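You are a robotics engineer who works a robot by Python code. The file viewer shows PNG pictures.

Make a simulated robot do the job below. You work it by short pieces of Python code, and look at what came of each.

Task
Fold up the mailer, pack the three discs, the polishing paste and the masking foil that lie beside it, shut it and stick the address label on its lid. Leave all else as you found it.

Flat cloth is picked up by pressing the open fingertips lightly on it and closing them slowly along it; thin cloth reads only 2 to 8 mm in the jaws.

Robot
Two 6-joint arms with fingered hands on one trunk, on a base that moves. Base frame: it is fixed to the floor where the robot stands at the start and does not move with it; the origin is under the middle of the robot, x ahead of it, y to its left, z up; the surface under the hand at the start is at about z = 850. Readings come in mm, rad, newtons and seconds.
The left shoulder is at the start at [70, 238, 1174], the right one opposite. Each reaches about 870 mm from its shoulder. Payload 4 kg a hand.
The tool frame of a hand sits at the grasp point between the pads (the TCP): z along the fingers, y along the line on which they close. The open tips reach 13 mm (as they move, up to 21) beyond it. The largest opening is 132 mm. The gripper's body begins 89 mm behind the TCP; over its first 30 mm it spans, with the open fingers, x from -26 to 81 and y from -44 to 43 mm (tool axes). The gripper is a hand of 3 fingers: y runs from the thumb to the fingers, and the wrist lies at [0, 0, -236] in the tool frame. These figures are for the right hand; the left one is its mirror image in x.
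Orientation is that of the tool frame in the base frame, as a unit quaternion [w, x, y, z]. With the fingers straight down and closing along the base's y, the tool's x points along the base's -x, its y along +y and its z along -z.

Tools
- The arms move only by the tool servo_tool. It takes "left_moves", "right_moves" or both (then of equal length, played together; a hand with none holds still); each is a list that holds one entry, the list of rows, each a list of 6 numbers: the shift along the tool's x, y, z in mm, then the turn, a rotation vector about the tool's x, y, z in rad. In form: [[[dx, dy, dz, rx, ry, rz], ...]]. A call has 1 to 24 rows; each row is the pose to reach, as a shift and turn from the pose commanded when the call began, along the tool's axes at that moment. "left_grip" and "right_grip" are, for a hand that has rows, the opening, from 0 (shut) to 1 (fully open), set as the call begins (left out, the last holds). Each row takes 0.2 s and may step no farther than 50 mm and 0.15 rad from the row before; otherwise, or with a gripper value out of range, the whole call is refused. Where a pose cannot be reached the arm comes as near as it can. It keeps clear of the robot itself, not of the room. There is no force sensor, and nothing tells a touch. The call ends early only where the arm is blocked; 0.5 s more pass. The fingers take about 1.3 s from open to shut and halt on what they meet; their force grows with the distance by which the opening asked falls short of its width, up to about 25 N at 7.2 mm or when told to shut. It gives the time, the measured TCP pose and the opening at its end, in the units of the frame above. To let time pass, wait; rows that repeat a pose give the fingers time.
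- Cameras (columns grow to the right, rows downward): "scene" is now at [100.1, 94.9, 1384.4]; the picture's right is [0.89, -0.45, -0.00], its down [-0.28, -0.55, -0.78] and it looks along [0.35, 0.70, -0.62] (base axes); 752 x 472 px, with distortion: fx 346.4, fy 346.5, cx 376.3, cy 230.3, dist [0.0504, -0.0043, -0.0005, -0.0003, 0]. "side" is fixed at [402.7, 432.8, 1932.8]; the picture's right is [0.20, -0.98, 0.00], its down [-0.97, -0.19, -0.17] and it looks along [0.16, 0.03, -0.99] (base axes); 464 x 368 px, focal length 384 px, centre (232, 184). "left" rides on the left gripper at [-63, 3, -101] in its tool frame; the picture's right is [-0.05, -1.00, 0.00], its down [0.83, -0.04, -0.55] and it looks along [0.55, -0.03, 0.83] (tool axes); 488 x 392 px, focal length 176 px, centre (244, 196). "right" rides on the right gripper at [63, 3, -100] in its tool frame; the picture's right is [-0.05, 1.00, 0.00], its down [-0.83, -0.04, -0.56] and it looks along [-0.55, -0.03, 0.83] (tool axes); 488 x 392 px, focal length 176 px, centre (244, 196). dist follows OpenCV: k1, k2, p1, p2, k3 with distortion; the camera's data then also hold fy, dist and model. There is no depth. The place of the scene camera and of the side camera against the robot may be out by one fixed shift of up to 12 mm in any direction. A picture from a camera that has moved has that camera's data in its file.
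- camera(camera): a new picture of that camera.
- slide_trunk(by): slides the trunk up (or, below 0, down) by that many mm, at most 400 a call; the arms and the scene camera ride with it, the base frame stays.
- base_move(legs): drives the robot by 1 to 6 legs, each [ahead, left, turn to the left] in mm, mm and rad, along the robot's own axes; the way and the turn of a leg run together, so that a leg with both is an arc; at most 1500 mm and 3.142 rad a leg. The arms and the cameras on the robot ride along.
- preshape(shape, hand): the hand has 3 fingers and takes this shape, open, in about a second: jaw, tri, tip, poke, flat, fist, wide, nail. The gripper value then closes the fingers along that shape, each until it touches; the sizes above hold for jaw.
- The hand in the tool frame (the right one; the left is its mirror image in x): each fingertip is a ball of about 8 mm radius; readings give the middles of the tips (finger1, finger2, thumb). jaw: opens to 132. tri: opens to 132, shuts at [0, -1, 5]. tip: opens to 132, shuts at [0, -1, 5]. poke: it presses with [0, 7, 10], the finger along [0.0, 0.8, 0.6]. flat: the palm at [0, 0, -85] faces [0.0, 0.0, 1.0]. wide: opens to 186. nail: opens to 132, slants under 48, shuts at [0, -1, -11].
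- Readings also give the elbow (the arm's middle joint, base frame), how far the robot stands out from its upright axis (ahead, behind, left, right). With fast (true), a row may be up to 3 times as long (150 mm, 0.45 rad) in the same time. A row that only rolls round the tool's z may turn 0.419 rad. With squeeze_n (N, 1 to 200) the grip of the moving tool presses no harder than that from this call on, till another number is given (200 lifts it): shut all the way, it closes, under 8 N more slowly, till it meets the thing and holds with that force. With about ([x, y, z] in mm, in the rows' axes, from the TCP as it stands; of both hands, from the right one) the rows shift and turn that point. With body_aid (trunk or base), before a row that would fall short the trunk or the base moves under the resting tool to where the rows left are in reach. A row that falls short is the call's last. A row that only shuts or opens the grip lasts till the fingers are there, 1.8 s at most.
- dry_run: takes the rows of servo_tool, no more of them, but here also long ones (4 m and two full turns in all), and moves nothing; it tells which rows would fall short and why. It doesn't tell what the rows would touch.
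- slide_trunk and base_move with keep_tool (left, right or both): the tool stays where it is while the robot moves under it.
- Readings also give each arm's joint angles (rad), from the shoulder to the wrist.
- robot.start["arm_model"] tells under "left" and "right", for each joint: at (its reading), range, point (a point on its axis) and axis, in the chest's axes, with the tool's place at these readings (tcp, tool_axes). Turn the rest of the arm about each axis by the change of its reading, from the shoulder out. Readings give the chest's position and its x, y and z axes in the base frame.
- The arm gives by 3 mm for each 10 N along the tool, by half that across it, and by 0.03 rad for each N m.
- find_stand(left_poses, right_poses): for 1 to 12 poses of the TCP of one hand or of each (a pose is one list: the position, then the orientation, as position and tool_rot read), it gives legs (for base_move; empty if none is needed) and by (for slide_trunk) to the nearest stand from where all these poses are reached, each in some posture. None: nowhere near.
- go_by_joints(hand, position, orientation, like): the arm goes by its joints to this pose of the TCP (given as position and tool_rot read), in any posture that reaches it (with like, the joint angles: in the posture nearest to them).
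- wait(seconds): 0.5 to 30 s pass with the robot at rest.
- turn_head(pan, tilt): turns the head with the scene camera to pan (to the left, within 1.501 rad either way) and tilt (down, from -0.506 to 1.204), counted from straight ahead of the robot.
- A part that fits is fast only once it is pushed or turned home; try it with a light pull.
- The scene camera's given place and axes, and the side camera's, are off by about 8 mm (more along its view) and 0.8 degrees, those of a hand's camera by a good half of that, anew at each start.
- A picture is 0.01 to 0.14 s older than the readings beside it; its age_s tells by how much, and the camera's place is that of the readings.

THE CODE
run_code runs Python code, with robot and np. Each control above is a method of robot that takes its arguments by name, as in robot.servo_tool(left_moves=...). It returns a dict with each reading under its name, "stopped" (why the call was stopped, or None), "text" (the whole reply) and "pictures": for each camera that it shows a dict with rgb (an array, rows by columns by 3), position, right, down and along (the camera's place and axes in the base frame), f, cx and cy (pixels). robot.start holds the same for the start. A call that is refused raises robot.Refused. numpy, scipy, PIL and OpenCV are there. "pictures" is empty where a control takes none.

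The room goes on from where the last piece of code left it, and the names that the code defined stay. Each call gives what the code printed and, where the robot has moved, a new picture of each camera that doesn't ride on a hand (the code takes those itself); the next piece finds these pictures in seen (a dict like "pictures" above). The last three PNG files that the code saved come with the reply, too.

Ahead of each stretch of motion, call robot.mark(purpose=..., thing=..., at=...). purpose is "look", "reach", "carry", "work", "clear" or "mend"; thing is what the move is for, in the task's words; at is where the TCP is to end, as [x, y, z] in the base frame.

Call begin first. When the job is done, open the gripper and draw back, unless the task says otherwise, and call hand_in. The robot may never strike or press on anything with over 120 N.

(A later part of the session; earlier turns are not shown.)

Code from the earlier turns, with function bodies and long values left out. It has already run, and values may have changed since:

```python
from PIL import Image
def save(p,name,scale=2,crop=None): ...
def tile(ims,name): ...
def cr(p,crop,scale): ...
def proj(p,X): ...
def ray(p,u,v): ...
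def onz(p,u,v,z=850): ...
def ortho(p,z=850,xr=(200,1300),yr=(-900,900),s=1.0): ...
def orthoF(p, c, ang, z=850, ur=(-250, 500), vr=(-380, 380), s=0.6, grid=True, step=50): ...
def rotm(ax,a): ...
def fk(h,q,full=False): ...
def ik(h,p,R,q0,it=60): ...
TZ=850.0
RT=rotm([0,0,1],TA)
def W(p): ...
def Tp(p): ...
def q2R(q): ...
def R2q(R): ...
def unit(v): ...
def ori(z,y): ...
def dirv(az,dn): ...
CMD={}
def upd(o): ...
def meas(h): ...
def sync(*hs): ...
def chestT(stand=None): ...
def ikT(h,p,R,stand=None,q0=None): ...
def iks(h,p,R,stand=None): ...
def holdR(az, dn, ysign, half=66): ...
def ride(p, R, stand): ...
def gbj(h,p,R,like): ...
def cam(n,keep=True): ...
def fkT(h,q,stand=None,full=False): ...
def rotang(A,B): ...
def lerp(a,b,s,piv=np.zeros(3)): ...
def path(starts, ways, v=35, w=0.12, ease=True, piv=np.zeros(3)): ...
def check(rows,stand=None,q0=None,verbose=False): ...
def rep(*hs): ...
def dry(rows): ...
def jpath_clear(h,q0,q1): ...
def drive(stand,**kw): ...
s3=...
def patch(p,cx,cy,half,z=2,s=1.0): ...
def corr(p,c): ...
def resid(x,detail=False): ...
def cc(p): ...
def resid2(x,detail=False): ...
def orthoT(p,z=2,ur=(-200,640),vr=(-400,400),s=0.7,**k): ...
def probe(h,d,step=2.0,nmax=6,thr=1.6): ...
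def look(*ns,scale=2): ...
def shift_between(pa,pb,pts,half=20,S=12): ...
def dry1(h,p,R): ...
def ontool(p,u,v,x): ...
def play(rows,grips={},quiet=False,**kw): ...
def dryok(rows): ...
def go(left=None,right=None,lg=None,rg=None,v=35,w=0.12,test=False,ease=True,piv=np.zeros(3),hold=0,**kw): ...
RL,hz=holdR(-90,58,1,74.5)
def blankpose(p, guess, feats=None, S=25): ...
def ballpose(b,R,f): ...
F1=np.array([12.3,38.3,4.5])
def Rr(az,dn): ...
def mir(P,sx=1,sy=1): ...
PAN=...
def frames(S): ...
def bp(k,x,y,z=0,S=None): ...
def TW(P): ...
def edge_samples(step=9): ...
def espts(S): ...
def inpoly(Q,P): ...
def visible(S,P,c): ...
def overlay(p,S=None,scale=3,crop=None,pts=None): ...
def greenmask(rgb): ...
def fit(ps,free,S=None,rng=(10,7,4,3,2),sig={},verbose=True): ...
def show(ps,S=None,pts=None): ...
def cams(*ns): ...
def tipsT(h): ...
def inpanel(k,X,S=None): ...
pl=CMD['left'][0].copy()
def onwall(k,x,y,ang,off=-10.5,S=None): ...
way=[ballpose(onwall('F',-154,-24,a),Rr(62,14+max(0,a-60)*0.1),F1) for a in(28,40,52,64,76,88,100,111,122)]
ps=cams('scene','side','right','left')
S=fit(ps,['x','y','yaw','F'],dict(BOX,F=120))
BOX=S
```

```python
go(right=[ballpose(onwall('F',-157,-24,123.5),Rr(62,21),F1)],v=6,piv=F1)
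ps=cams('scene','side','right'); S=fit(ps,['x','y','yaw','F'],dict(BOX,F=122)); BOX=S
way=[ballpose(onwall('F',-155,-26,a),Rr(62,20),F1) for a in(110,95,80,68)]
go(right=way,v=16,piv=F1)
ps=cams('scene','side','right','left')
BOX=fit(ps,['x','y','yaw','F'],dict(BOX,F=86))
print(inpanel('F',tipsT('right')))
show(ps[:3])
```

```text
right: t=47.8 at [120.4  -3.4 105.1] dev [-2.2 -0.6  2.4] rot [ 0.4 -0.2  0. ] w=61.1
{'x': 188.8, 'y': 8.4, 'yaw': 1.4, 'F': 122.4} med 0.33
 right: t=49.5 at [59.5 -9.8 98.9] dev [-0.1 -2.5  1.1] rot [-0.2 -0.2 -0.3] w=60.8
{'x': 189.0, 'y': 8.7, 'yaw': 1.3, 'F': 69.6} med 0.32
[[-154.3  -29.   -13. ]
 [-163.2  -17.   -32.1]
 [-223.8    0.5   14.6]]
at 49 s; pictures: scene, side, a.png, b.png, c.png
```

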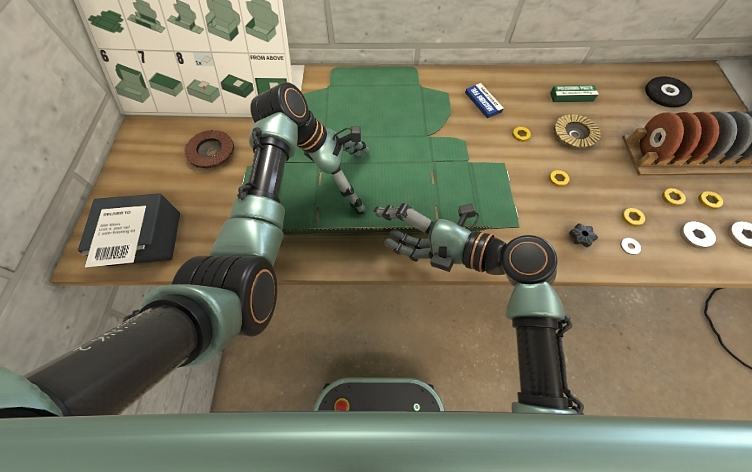

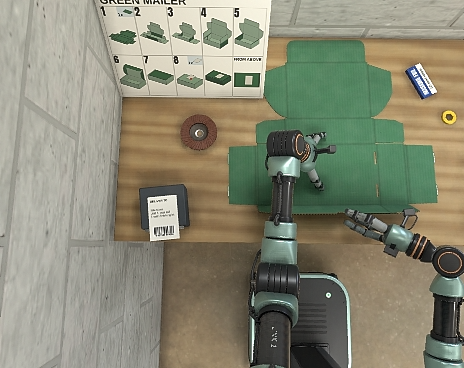

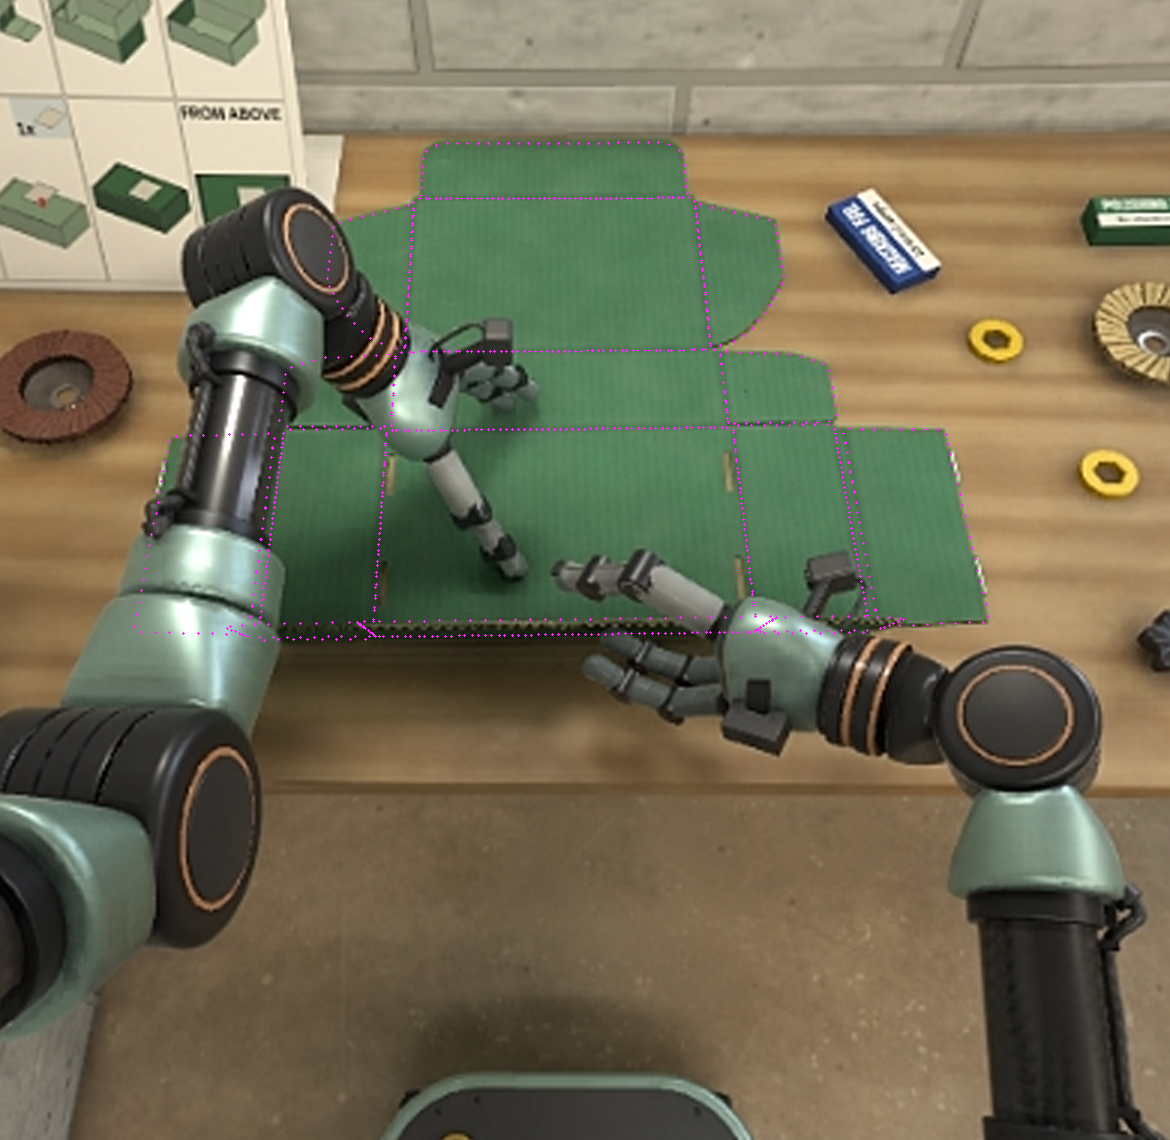

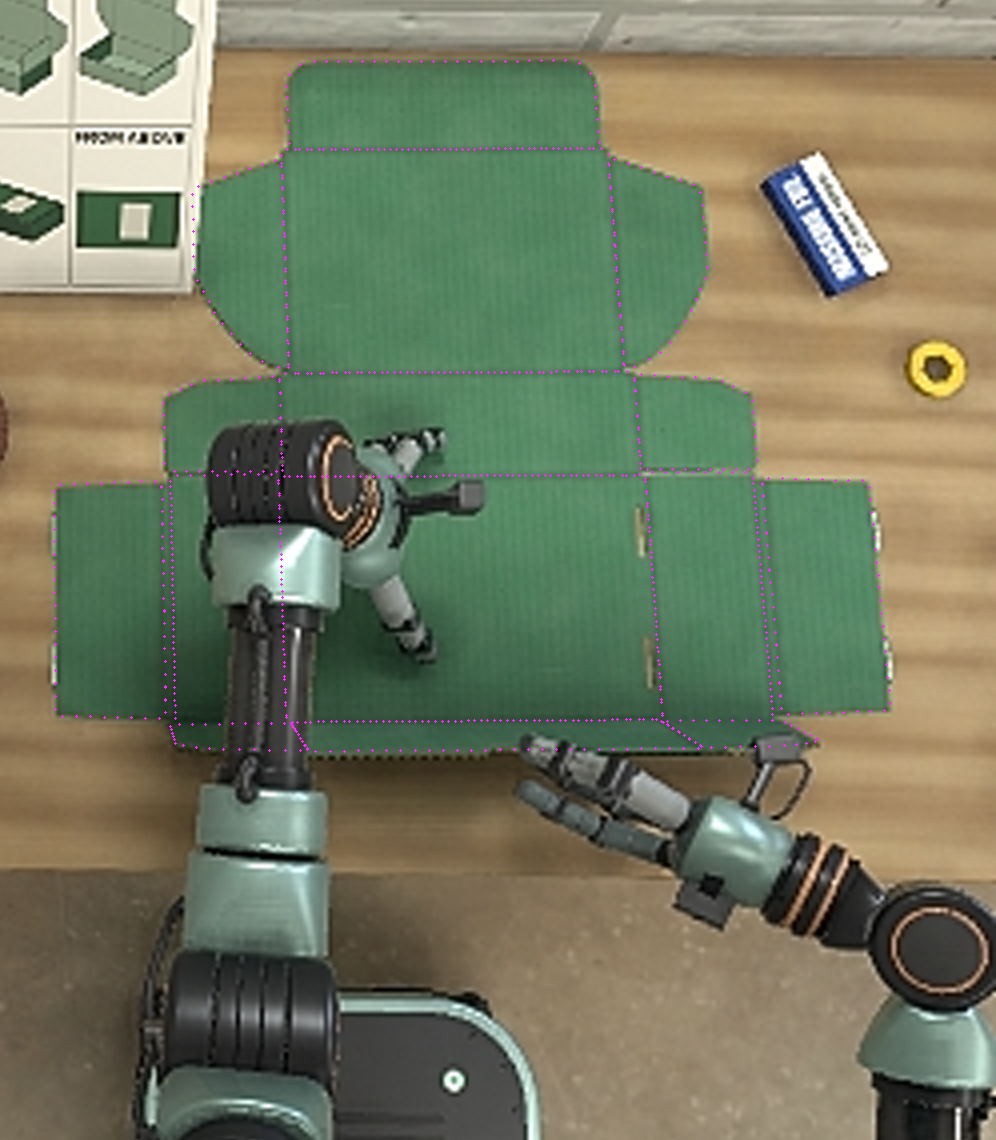

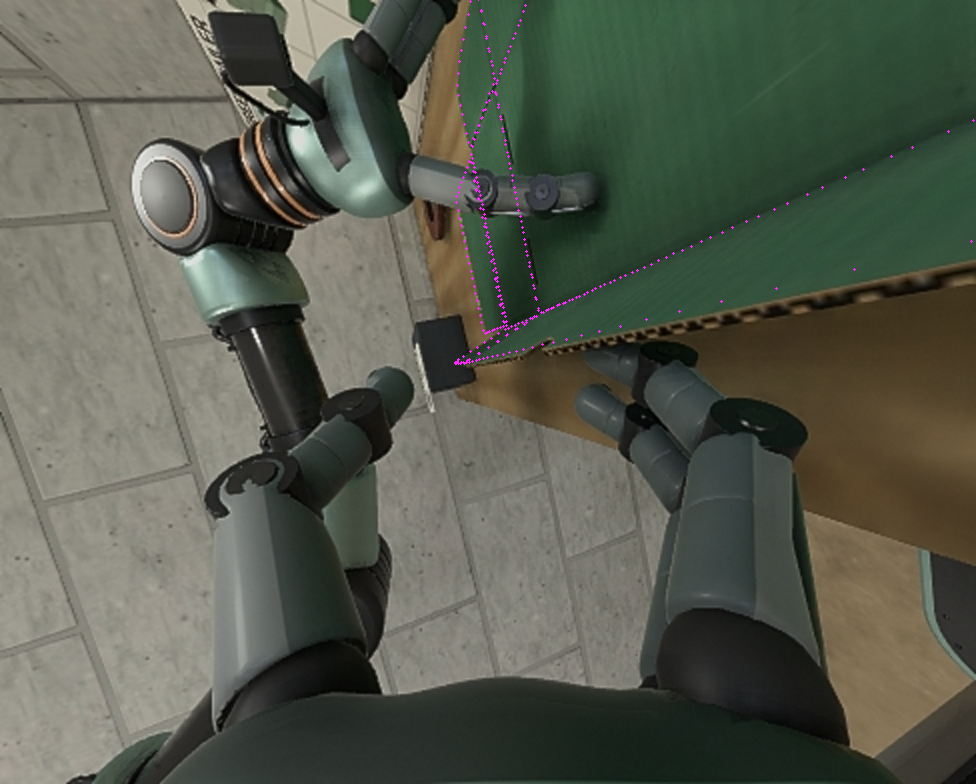

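```python
robot.mark(purpose="work",thing="mailer's front wall",at=W([150,0,70]).tolist())
RL90,_=holdR(-90,58,1,53)
go(left=[((222,47,27),RL),((244,42,27),RL90)],lg=90,v=9)
go(left=[((244,42,11.5),RL90)],v=8)
way=[ballpose(onwall('F',-154,-24,a),Rr(62,20+max(0,a-90)*0.22),F1) for a in(80,95,110,122,134,146,157)]
go(right=way,v=14,piv=F1,hold=3)
ps=cams('scene','side','right'); BOX=fit(ps,['x','y','yaw','F'],dict(BOX,F=153)); print(inpanel('F',tipsT('right')))
im1=overlay(ps[2],scale=2)
way=[ballpose(onwall('F',-155,-26,a),Rr(62,20+max(0,a-90)*0.22),F1) for a in(145,130,115,100,85,70)]
go(right=way,v=20,piv=F1)
ps=cams('scene','side','right','left')
BOX=fit(ps,['x','y','yaw','F'],dict(BOX,F=86))
print(inpanel('F',tipsT('right')))
show([ps[0],ps[2]]); Image.fromarray(im1).save('c.png')
```

```text
left: t=51.1 at [243.7  41.4  28.2] dev [-0.3 -0.6  1.2] rot [0.1 0.2 0.2] w=89.5
 left: t=52.0 at [243.3  41.6  20.8] dev [-0.7 -0.4  9.3] rot [-0.2  0.1  0.3] w=89.2
right hand would fall short: row 4, 5, 6, 7, 8, 9, 10, 11, 12 (row 4: the arm would meet the robot's body; short by 10.0 mm and 0.035 rad; the last pose is in reach with the trunk moved by 150.0 mm; with body_aid the robot looks for a place from which the rows are in reach)
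right fingertips at the last pose, as now bent (base frame): [[637.0, 166.0, 888.0], [614.0, 174.0, 888.0], [639.0, 211.0, 952.0]]
 check right: n=12 err=0.3 margin=0.15 jump=0.07 end=[0.03, -0.25, 0.0, 1.74, 0.61, -1.34, 2.0]
Traceback (most recent call last):
  File "code39", line 7, in <module>
    go(right=way,v=14,piv=F1,hold=3)
    ~~^^^^^^^^^^^^^^^^^^^^^^^^^^^^^^
  File "code28", line 29, in go
    if not ok: raise RuntimeError('not reachable')
               ^^^^^^^^^^^^^^^^^^^^^^^^^^^^^^^^^^^
RuntimeError: not reachable
at 52 s; pictures: scene, side
```

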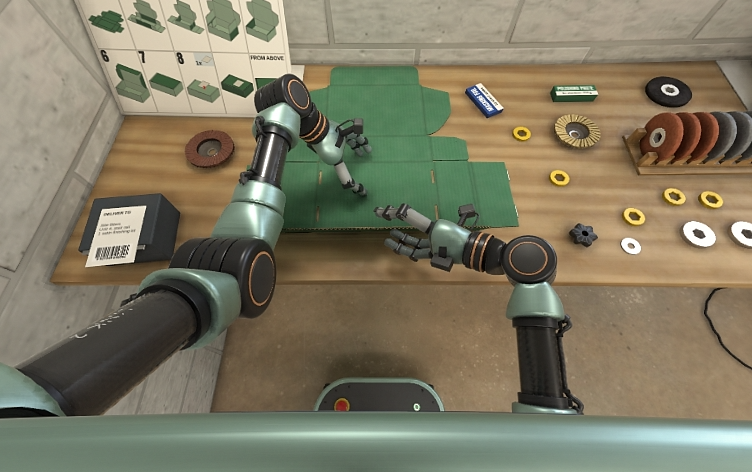

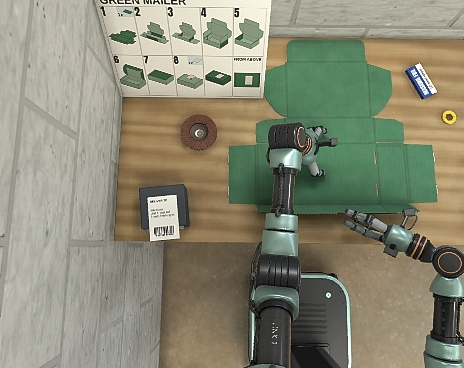

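```python
def Rf(a): return Rr(62,20+max(0,a-90)*0.17)
way=[ballpose(onwall('F',-154,-58,a),Rf(a),F1) for a in(68,80,95,110,122,134,146,157)]
go(left=[((244,42,13.5),RL90)]*8,right=way,v=14,piv=F1,hold=3)
ps=cams('scene','side','right'); BOX=fit(ps,['x','y','yaw','F'],dict(BOX,F=153)); print(inpanel('F',tipsT('right')))
im1=overlay(ps[2],scale=2)
way=[ballpose(onwall('F',-155,-58,a),Rf(a),F1) for a in(145,130,115,100,85,70)]
go(right=way,v=20,piv=F1)
ps=cams('scene','side','right','left')
BOX=fit(ps,['x','y','yaw','F'],dict(BOX,F=86))
print(inpanel('F',tipsT('right')))
show([ps[0],ps[2]]); Image.fromarray(im1).save('c.png')
```

```text
left: t=55.3 at [242.4  41.5  20.6] dev [-1.6 -0.5  7.1] rot [-0.2  0.2  0.6] w=89.2
 right: t=55.3 at [152.4 -33.2  79.2] dev [-1.5 -2.9  6.6] rot [-0.  -0.2 -0.5] w=57.8
{'x': 197.9, 'y': 7.9, 'yaw': 1.5, 'F': 140.5} med 0.33
[[-155.9  -56.9   -7.9]
 [-133.8  -47.3  -17. ]
 [-199.1  -18.2  -49.5]]
 right: t=57.2 at [ 71.  -42.7 101.1] dev [-0.7 -2.5  2.3] rot [-0.3  0.  -0.4] w=60.9
{'x': 197.9, 'y': 8.2, 'yaw': 1.5, 'F': 77.5} med 0.34
[[-154.8  -60.8  -19.2]
 [-160.2  -48.9  -39.9]
 [-226.4  -31.5   -1.5]]
at 57 s; pictures: scene, side, a.png, b.png, c.png
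```

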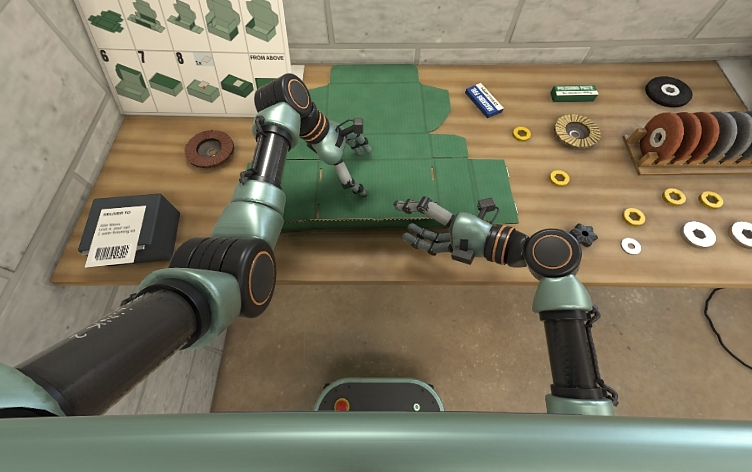

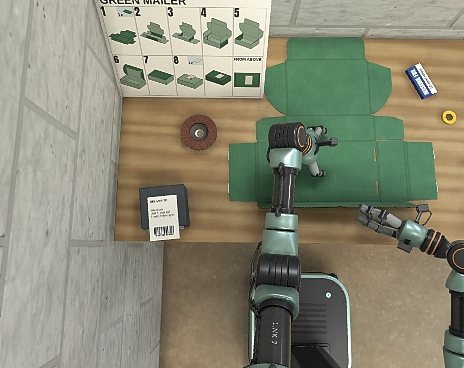

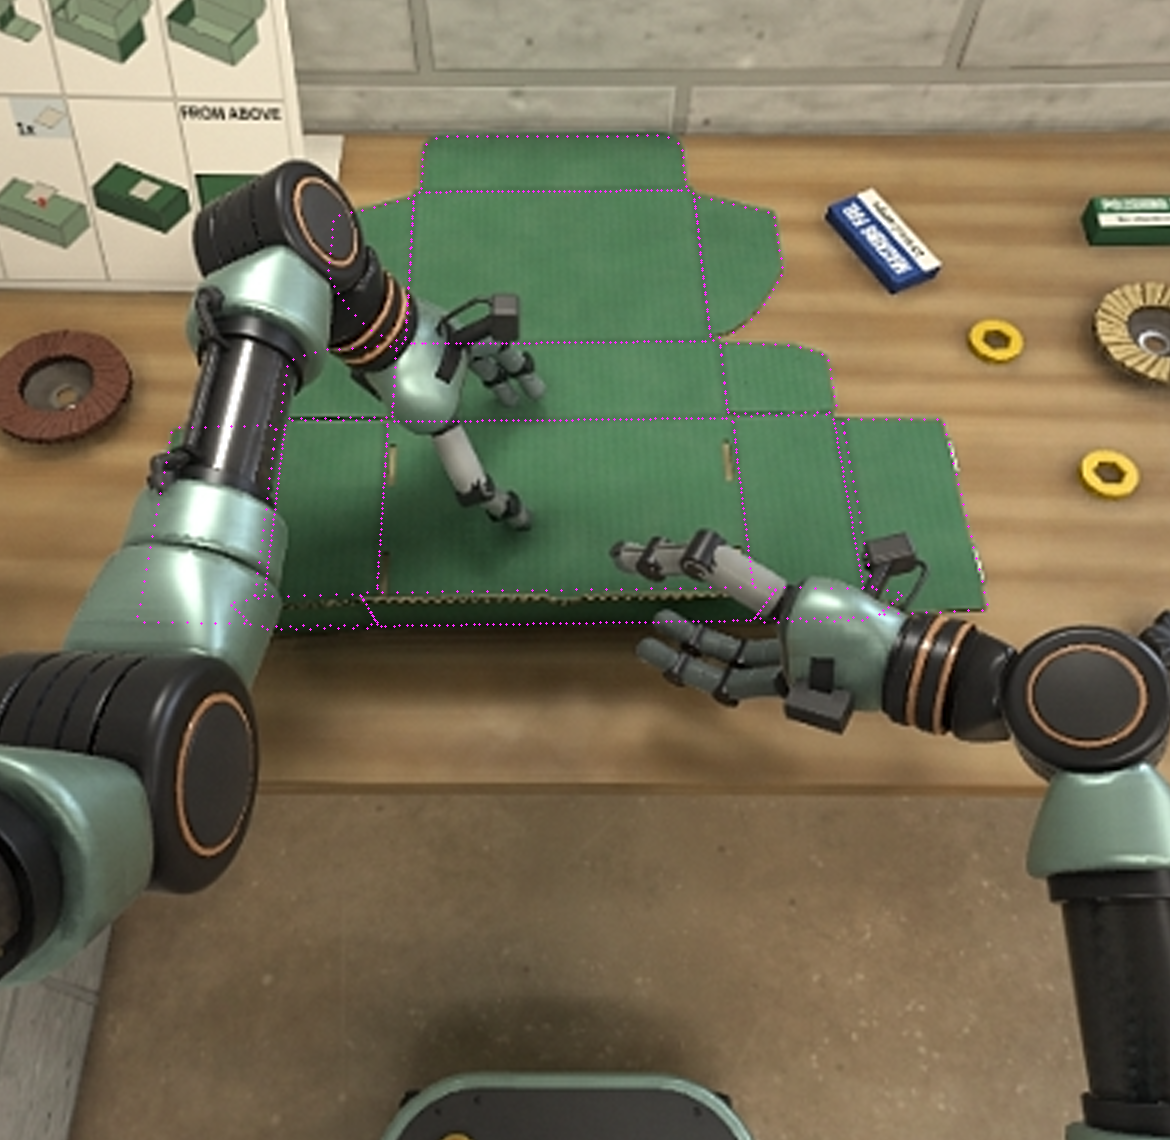

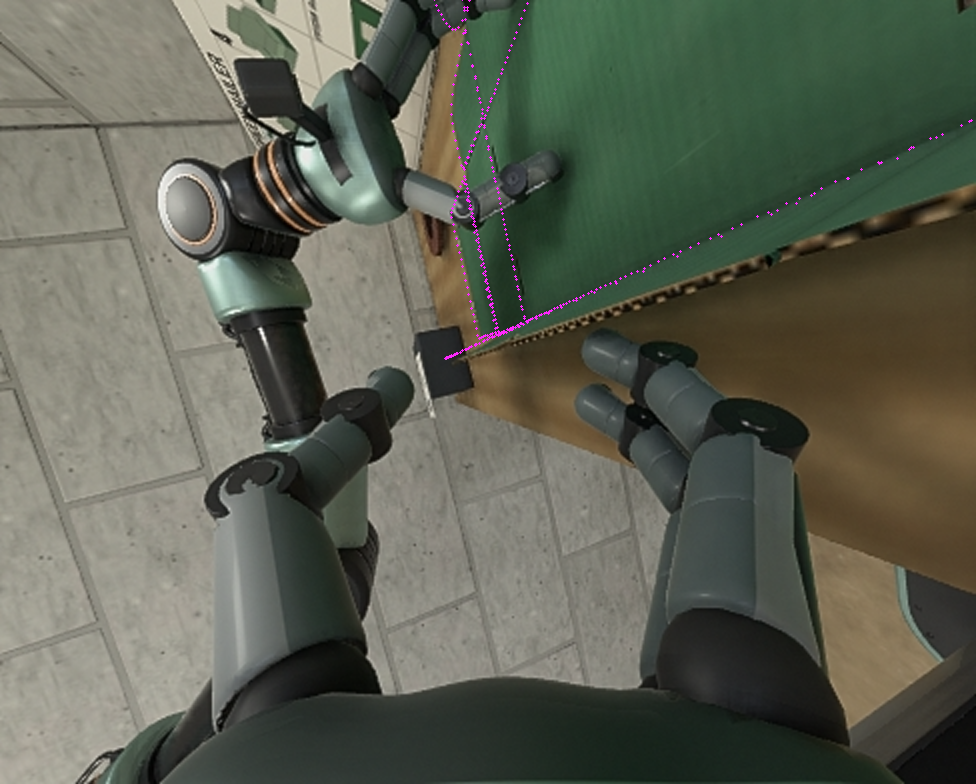

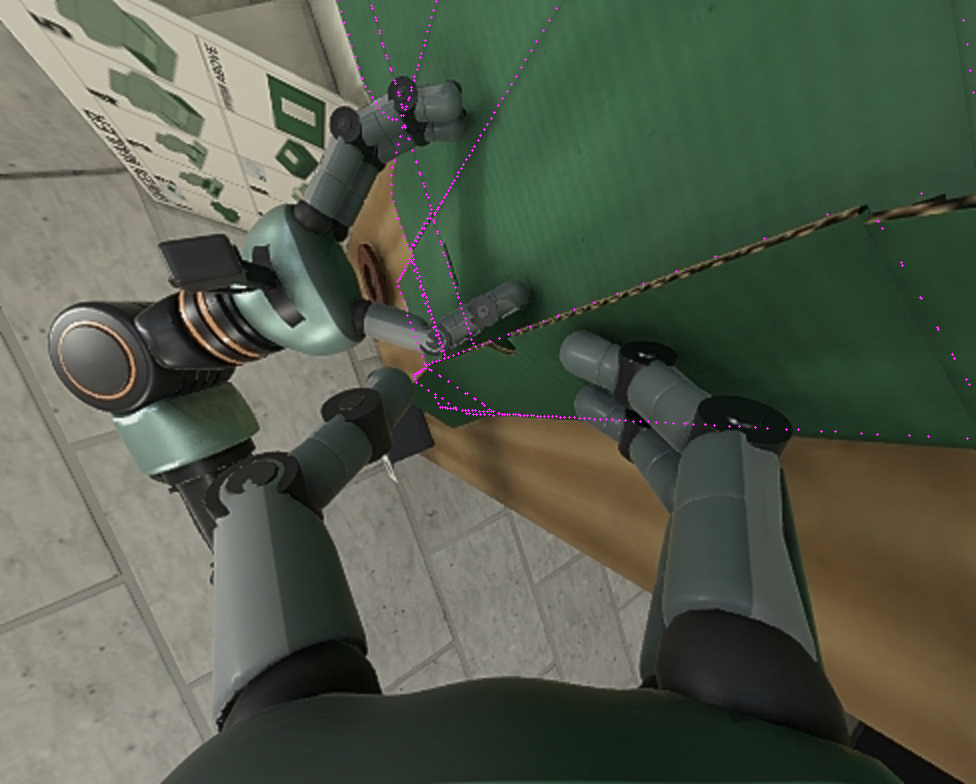

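```python
robot.mark(purpose="mend",thing="mailer's front wall",at=W([175,-30,70]).tolist())
RL50,_=holdR(-90,58,1,33)
go(left=[((245,42,28),RL90),((259,42,28),RL50)],lg=50,v=5)
go(left=[((259,42,16),RL50)],v=8)
way=[ballpose(onwall('F',-154,-60,a),Rf(min(a,157)),F1) for a in(80,95,110,122,134,146,157,167)]
go(right=way,v=15,piv=F1,hold=1)
ps=cams('scene','side','right'); BOX=fit(ps,['x','y','yaw','F'],dict(BOX,F=162)); print(inpanel('F',tipsT('right')))
im1=overlay(ps[2],scale=2)
way=[ballpose(onwall('F',-155,-60,a),Rf(a),F1) for a in(150,133,115,97,78)]
go(right=way,v=22,piv=F1)
ps=cams('scene','side','right','left')
BOX=fit(ps,['x','y','yaw','F'],dict(BOX,F=86))
print(inpanel('F',tipsT('right')))
show([ps[0],ps[2]]); Image.fromarray(im1).save('c.png')
```

```text
left: t=59.0 at [257.8  43.3  28.7] dev [-1.2  1.3  0.7] rot [0.1 0.1 0.2] w=49.7
 left: t=59.9 at [255.6  42.1  20.8] dev [-3.4  0.1  4.8] rot [-0.   0.3  0.3] w=50.0
 right: t=62.4 at [156.8 -37.   70.8] dev [-11.4  -4.3   8.5] rot [-0.4  0.9 -0.8] w=56.2
{'x': 200.0, 'y': 8.6, 'yaw': 1.4, 'F': 144.8} med 0.33
[[-155.7  -60.1   -9. ]
 [-129.2  -52.2  -12.8]
 [-192.5  -22.8  -48.7]]
 right: t=64.8 at [ 81.9 -44.6 103. ] dev [-0.1 -3.6  0.3] rot [0.  0.1 0. ] w=60.4
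{'x': 199.2, 'y': 8.2, 'yaw': 1.4, 'F': 82.4} med 0.34
[[-155.   -62.5  -14.6]
 [-157.1  -51.2  -36. ]
 [-226.5  -33.9   -3.6]]
at 65 s; pictures: scene, side, a.png, b.png, c.png
```

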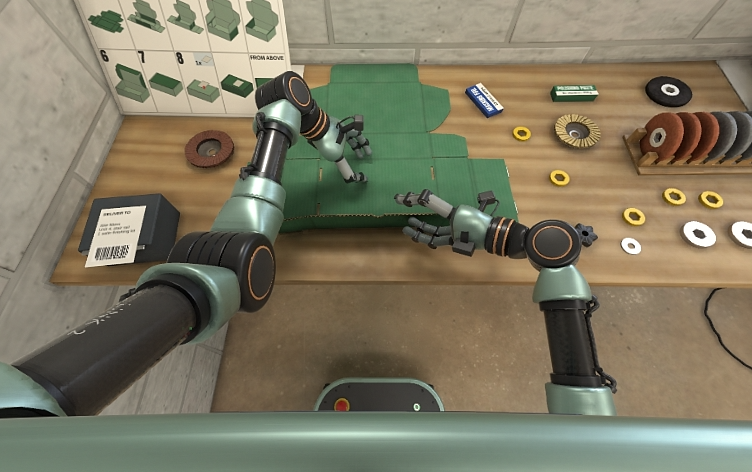

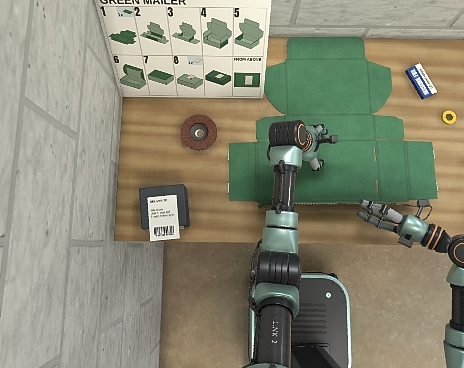

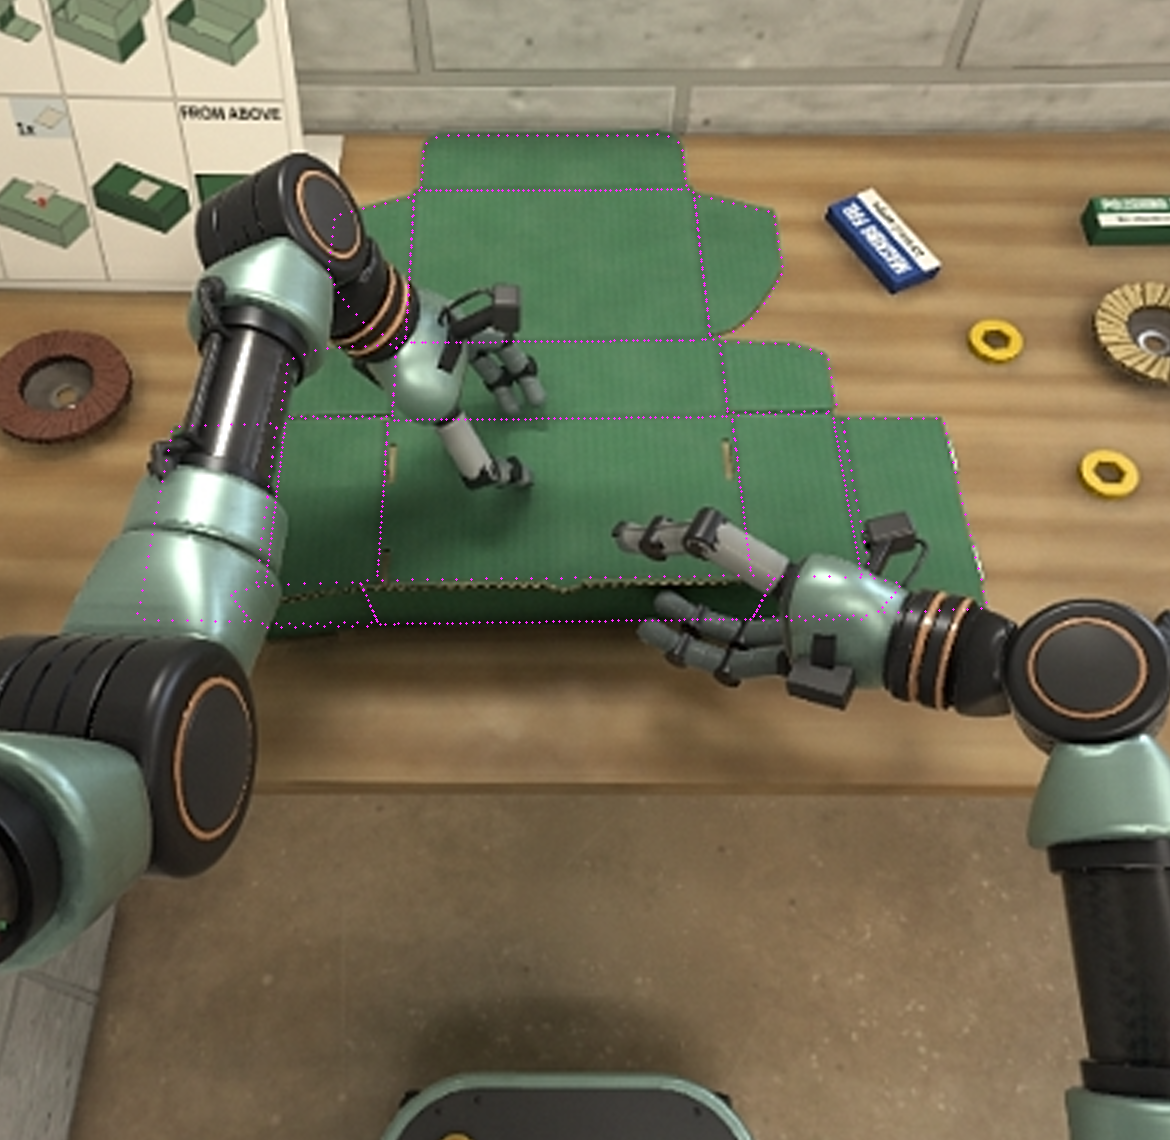

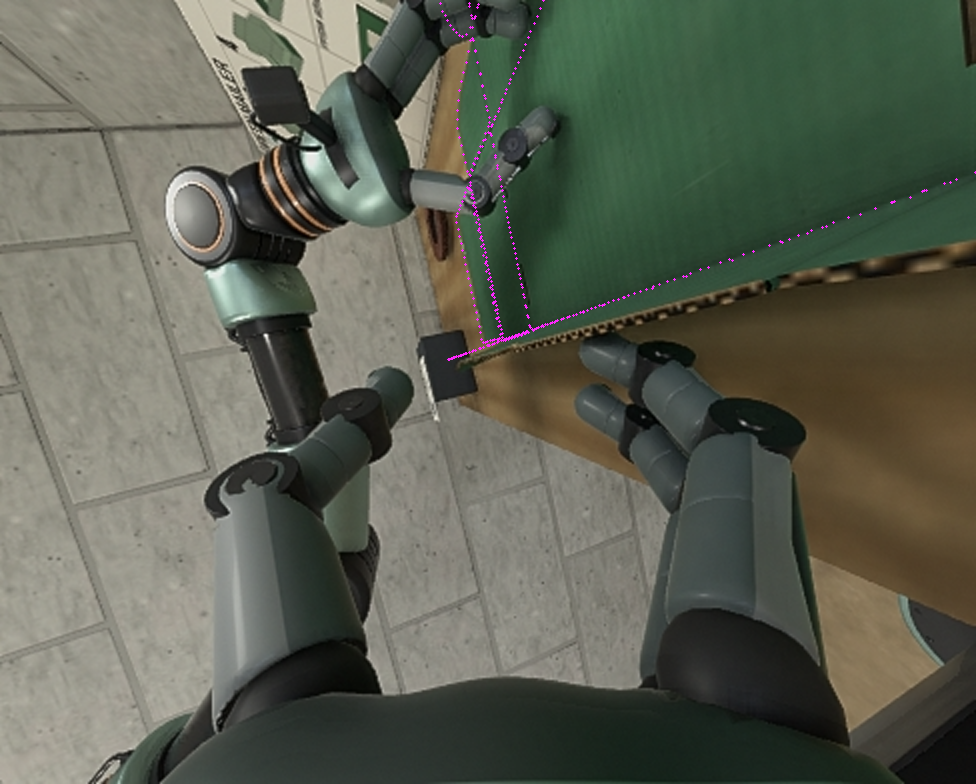

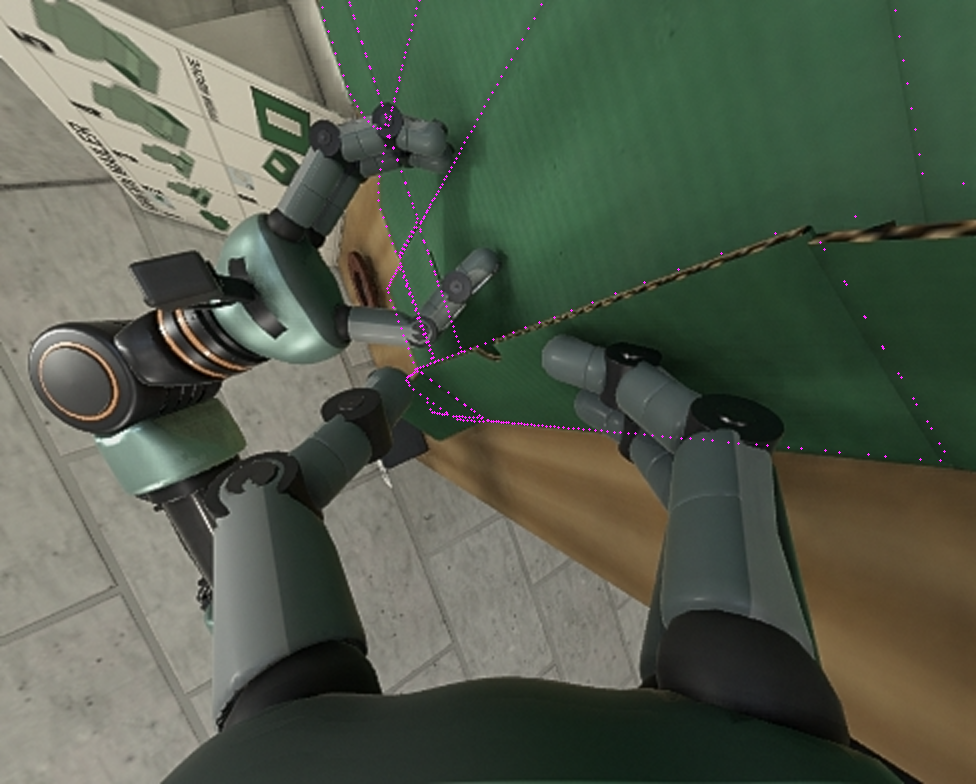

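```python
r6=ps[2]; l6=ps[3]
save(l6,'a.png',2)
for nm,p,pts in(('60 thumb',r6,[(352,403,11),(253,476,12)]),('60 fing',r6,[(664,354,22),(757,422,23)])):
    print(nm,[ontool(p,u/2-0.5,v/2-0.5,x).tolist() for u,v,x in pts])
def tri(obs):
    A=np.zeros((3,3)); b=np.zeros(3)
    for p,u,v in obs:
        q=cc(p); d=ray(q,u,v); M=np.eye(3)-np.outer(d,d); A+=M; b+=M@q['position']
    return Tp(np.linalg.solve(A,b))
pL_,RL_=meas('left')
def onleft(p,u,v,x):
    q=cc(p); d=RL_.T@RT.T@ray(q,u,v); o=RL_.T@(Tp(q['position'])-pL_); return (o+d*(x-o[0])/d[0]).round(1).tolist()
print('left at 50 from right cam',[onleft(r6,u/2-.5,v/2-.5,x) for u,v,x in((543,122,-5),(511,145,-11),(477,193,-12),(400,188,-12),(275,95,-75),(200,208,-42))])
tile([cr(ps[0],(390,180,600,290),7)],'b.png'); tile([cr(ps[1],(345,180,464,280),8)],'c.png')
```

```text
60 thumb [[11.0, -43.5, -19.3], [12.0, -56.8, -49.1]]
60 fing [[22.0, 48.4, -17.7], [23.0, 53.6, -50.2]]
left at 50 from right cam [[-5.0, -32.4, 4.1], [-11.0, -38.8, -16.9], [-12.0, -56.0, -44.8], [-12.0, -33.0, -93.1], [-75.0, 1.7, -116.9], [-42.0, -1.6, -225.2]]
at 65 s; pictures: a.png, b.png, c.png
```

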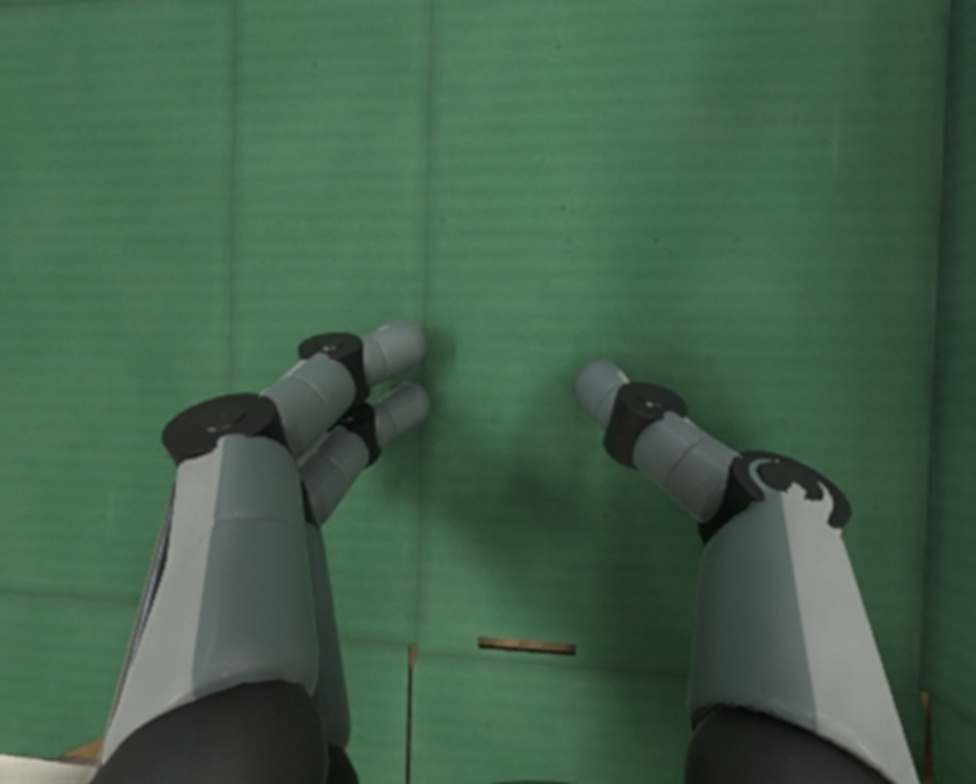

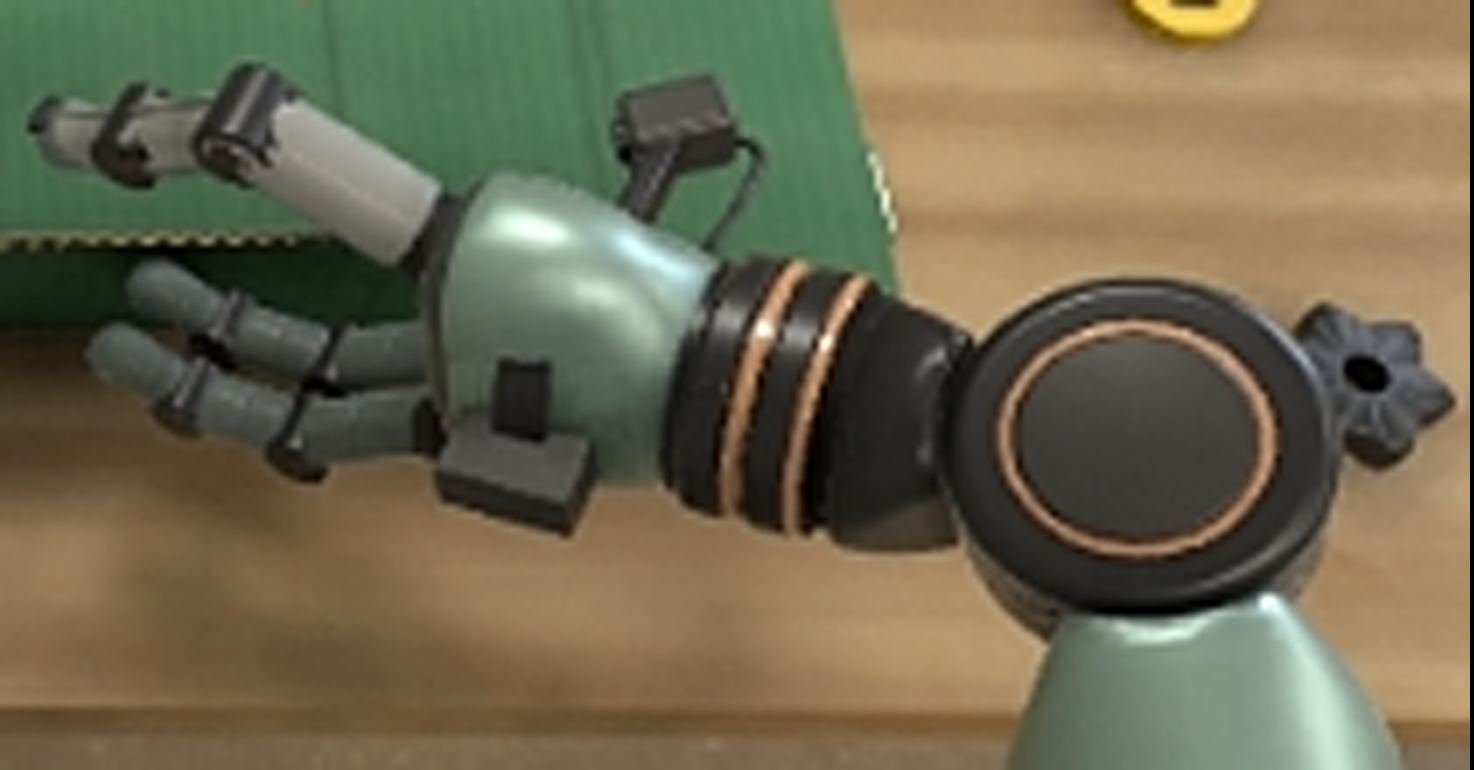

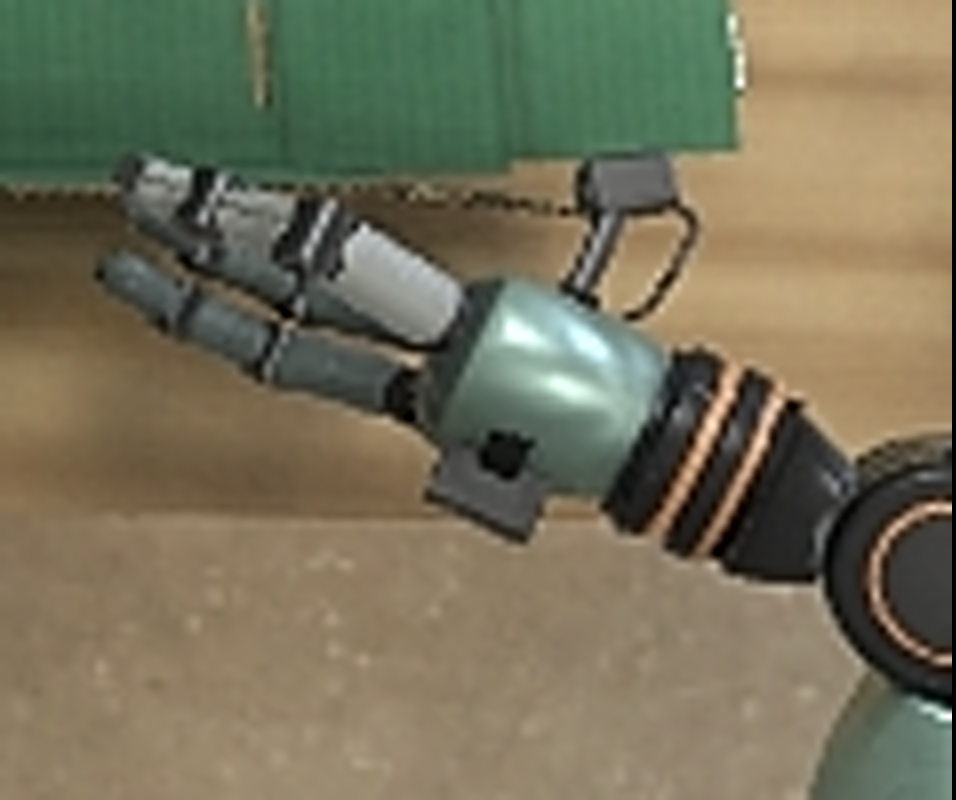

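```python
def handsph(h,w):
    tip=np.interp(w,[0,8,132],[3,12,74.5]); dj=np.interp(w,[0,20,50,60,90,113,132],[16,28,40,46,58,64,68]); mj=np.interp(w,[0,20,50,90,132],[37,47,55,59,57])
    S=[]
    for nm,x,s in(('f1',12,1),('f2',-12,1),('th',0,-1)):
        J=[np.array([x,s*tip,4.5]),np.array([x,s*dj,-17]),np.array([x,s*mj,-47]),np.array([x,s*32,-90])]; rr=[8.3,9.5,11,12]
        for i,(a,b,n) in enumerate(zip(J[:-1],J[1:],(3,4,5))):
            for t in np.arange(n)/n: S.append((*(a+(b-a)*t),rr[i]+(rr[i+1]-rr[i])*t,nm+('tip' if i==0 and t==0 else str(i))))
    for y in(-24,0,24):
        S.append((0,y,-112,26,'palm'))
        for x in(-14,14): S.append((x,y*1.3,-98,13,'palm'))
    for y in(-14,14): S.append((0,y,-135,29,'palm'))
    for z in(-160,-180,-200): S.append((0,0,z,33,'neck'))
    S.append((0,0,-232,54,'wrist'))
    for x,z,r_ in((40,-115,9),(55,-113,9),(70,-108,13),(74,-120,13),(50,-135,8)): S.append((x,0,z,r_,'cam'))
    for z in(-105,-125):
        for y in(-8,8): S.append((-40,y,z,11,'block'))
    P=np.array([s[:3] for s in S],float); 
    if h=='left': P[:,0]*=-1
    return P,np.array([s[3] for s in S],float),[s[4] for s in S]
def polydist(Q,P):
    P=np.array(P,float); d=np.full(len(Q),1e9)
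    for a,b in zip(P,np.roll(P,-1,0)):
        t=np.clip(((Q[:,:2]-a)@(b-a))/((b-a)@(b-a)),0,1); d=np.minimum(d,np.linalg.norm(Q[:,:2]-a-t[:,None]*(b-a),axis=1))
    d[inpoly(Q,P)]=0
    return np.hypot(d,Q[:,2])
OBST=[]  # (name, x, y, radius, height)
def clear(h,pose,w,S=None,other=None,thr=6):
    P,r,nm=handsph(h,w); X=pose[0]+P@pose[1].T; out=[]
    for k,(t,R) in frames(S or BOX).items():
        d=polydist((X-t)@R+[0,0,1.2],PAN[k][3])-r-1.2; i=d.argmin()
        if d[i]<thr: out.append((k,nm[i],round(float(d[i]),1)))
    d=np.hypot(np.maximum(-6-X[:,0],0),np.maximum(X[:,2]-0.5,0))-r; i=d.argmin()
    if d[i]<thr: out.append(('table',nm[i],round(float(d[i]),1)))
    for n,x,y,rad,ht in OBST:
        d=np.hypot(np.maximum(np.hypot(X[:,0]-x,X[:,1]-y)-rad,0),np.maximum(X[:,2]-ht,0))-r; i=d.argmin()
        if d[i]<thr+6: out.append((n,nm[i],round(float(d[i]),1)))
    if other:
        P2,r2,n2=handsph('left' if h=='right' else 'right',other[1]); X2=other[0][0]+P2@other[0][1].T
        d=np.linalg.norm(X[:,None]-X2[None],axis=2)-r[:,None]-r2[None]; i,j=np.unravel_index(d.argmin(),d.shape)
        if d[i,j]<thr+10: out.append(('other '+n2[j],nm[i],round(float(d[i,j]),1)))
    return out
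def at(p,u,v,z):
    return Tp(onz(cc(p),u,v,TZ+z)).round(0)
for nm,(u,v),z,rad in(('knob',(584,235),20,28),('y1',(560,177),8,22),('y2',(522,133),8,22),('y3',(634,216),8,22),('washer',(631,246),4,18),('red',(209,148),18,52),('tan',(578,130),20,52),('black',(669,91),10,52),('foil',(484,98),18,55),('paste',(574,90),28,55),('rack0',(660,150),30,60),('printer',(125,213),70,80)):
    X=at(s3,u,v,z); print(nm,X); OBST.append((nm,X[0],X[1],rad,z+8 if nm!='rack0' else 115))
stand2=(-315,-100,1330)
def Rpinch(lean,tilt):
    # wall leans 'lean' degrees toward the robot at its top; hand tilted to the left in the wall's plane
    up=np.array([-np.sin(np.radians(lean)),0,np.cos(np.radians(lean))]); n=np.array([up[2],0,-up[0]])
    return ori(-up*np.cos(np.radians(tilt))+np.array([0,-1,0])*np.sin(np.radians(tilt)),n)
for X,z,lean in((102,52,10),(-5,55,10),(-5,130,0)):
    for tilt in(32,42): print(X,z,tilt,iks('left',(X,0,z),Rpinch(lean,tilt),stand2)[:1])
print(clear('left',(np.array([102,8,55.]),Rpinch(10,38)),5))
print('R',iks('right',(235,-140,45),Rr(90,24),stand2)[:1])
print('hold',iks('left',(85,-55,20),holdR(-90,52,1,68)[0],stand2)[:1],'stop',iks('left',(-12,-100,10),ori(dirv(-65,15),(0,0,-1)),stand2),iks('left',(-12,-100,10),ori(dirv(-65,15),(0,0,1)),stand2))
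```

```text
knob [  85. -401.   20.]
y1 [ 234. -396.    8.]
y2 [ 362. -336.    8.]
y3 [ 135. -521.    8.]
washer [  69. -496.    4.]
red [303. 390.  18.]
tan [ 358. -459.   20.]
black [ 491. -716.   10.]
foil [ 467. -257.   18.]
paste [ 480. -475.   28.]
rack0 [ 289. -610.   30.]
printer [102. 477.  70.]
102 52 32 [[-0.06, -0.05, 0.0, 2.01, 0.52, -1.76, 0.09]]
102 52 42 [[-0.07, 0.09, 0.0, 1.94, 0.83, -1.64, 0.11]]
-5 55 32 [[-0.41, -0.09, 0.0, 2.32, 0.5, -1.74, 0.04]]
-5 55 42 [[-0.41, 0.15, 0.0, 2.24, 0.85, -1.57, 0.12]]
-5 130 32 []
-5 130 42 [[-0.22, 0.18, 0.0, 2.35, 0.98, -1.87, 0.48]]
[('F', 'f1tip', -1.6)]
R [[0.47, 0.03, 0.0, 0.97, 1.18, -1.54, 1.45]]
hold [[-0.07, -0.18, 0.0, 1.87, 0.49, -1.73, 0.06]] stop [[-0.59, -0.11, 0.0, 1.84, 1.33, -1.11, 1.34], [-0.59, -0.11, 0.0, 1.84, -1.81, 1.11, -1.8]] [[-0.59, -0.11, 0.0, 1.84, 1.33, -1.11, -1.8], [-0.59, -0.11, 0.0, 1.84, -1.81, 1.11, 1.34]]
at 65 s; pictures: none, as the robot has not moved
```

```python
sync('right')
RP=Rpinch(10,40)
robot.mark(purpose="reach",thing="mailer's front wall",at=W([102,8,110]).tolist())
go(left=[((250,50,60),RL50),((190,80,115),RP),((60,108,115),RP)],right=[((68,-65,125),Rr(64,20)),((80,-130,155),Rr(72,22)),((115,-205,150),Rr(86,24))],lg=46,rg=40,v=38)
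drive(stand2)
ps=cams('scene','side','left')
BOX=fit(ps,['x','y','yaw','F','eFL','eFR'],dict(BOX,F=80))
rep(); show(ps)
```

```text
left: t=67.6 at [ 56.5 106.6 117.3] dev [-3.5 -1.4  2.3] rot [0.2 0.  0.2] w=45.2
 right: t=67.6 at [ 114.2 -204.2  151.5] dev [-0.8  0.8  1.5] rot [ 0.  -0.3 -0.3] w=39.1
None [-315.6  -98.5  481.1] -0.07
{'x': 199.2, 'y': 9.2, 'yaw': 1.2, 'F': 80.5, 'eFL': -0.8, 'eFR': 3.8} med 0.31
 left: t=69.4 at [ 99.9   8.1 115.8] dev [0. 0. 0.] rot [0. 0. 0.] w=45.2
 right: t=69.4 at [ 158.5 -302.7  150.3] dev [0. 0. 0.] rot [0. 0. 0.] w=39.1
at 69 s; pictures: scene, side, a.png, b.png, c.png
```

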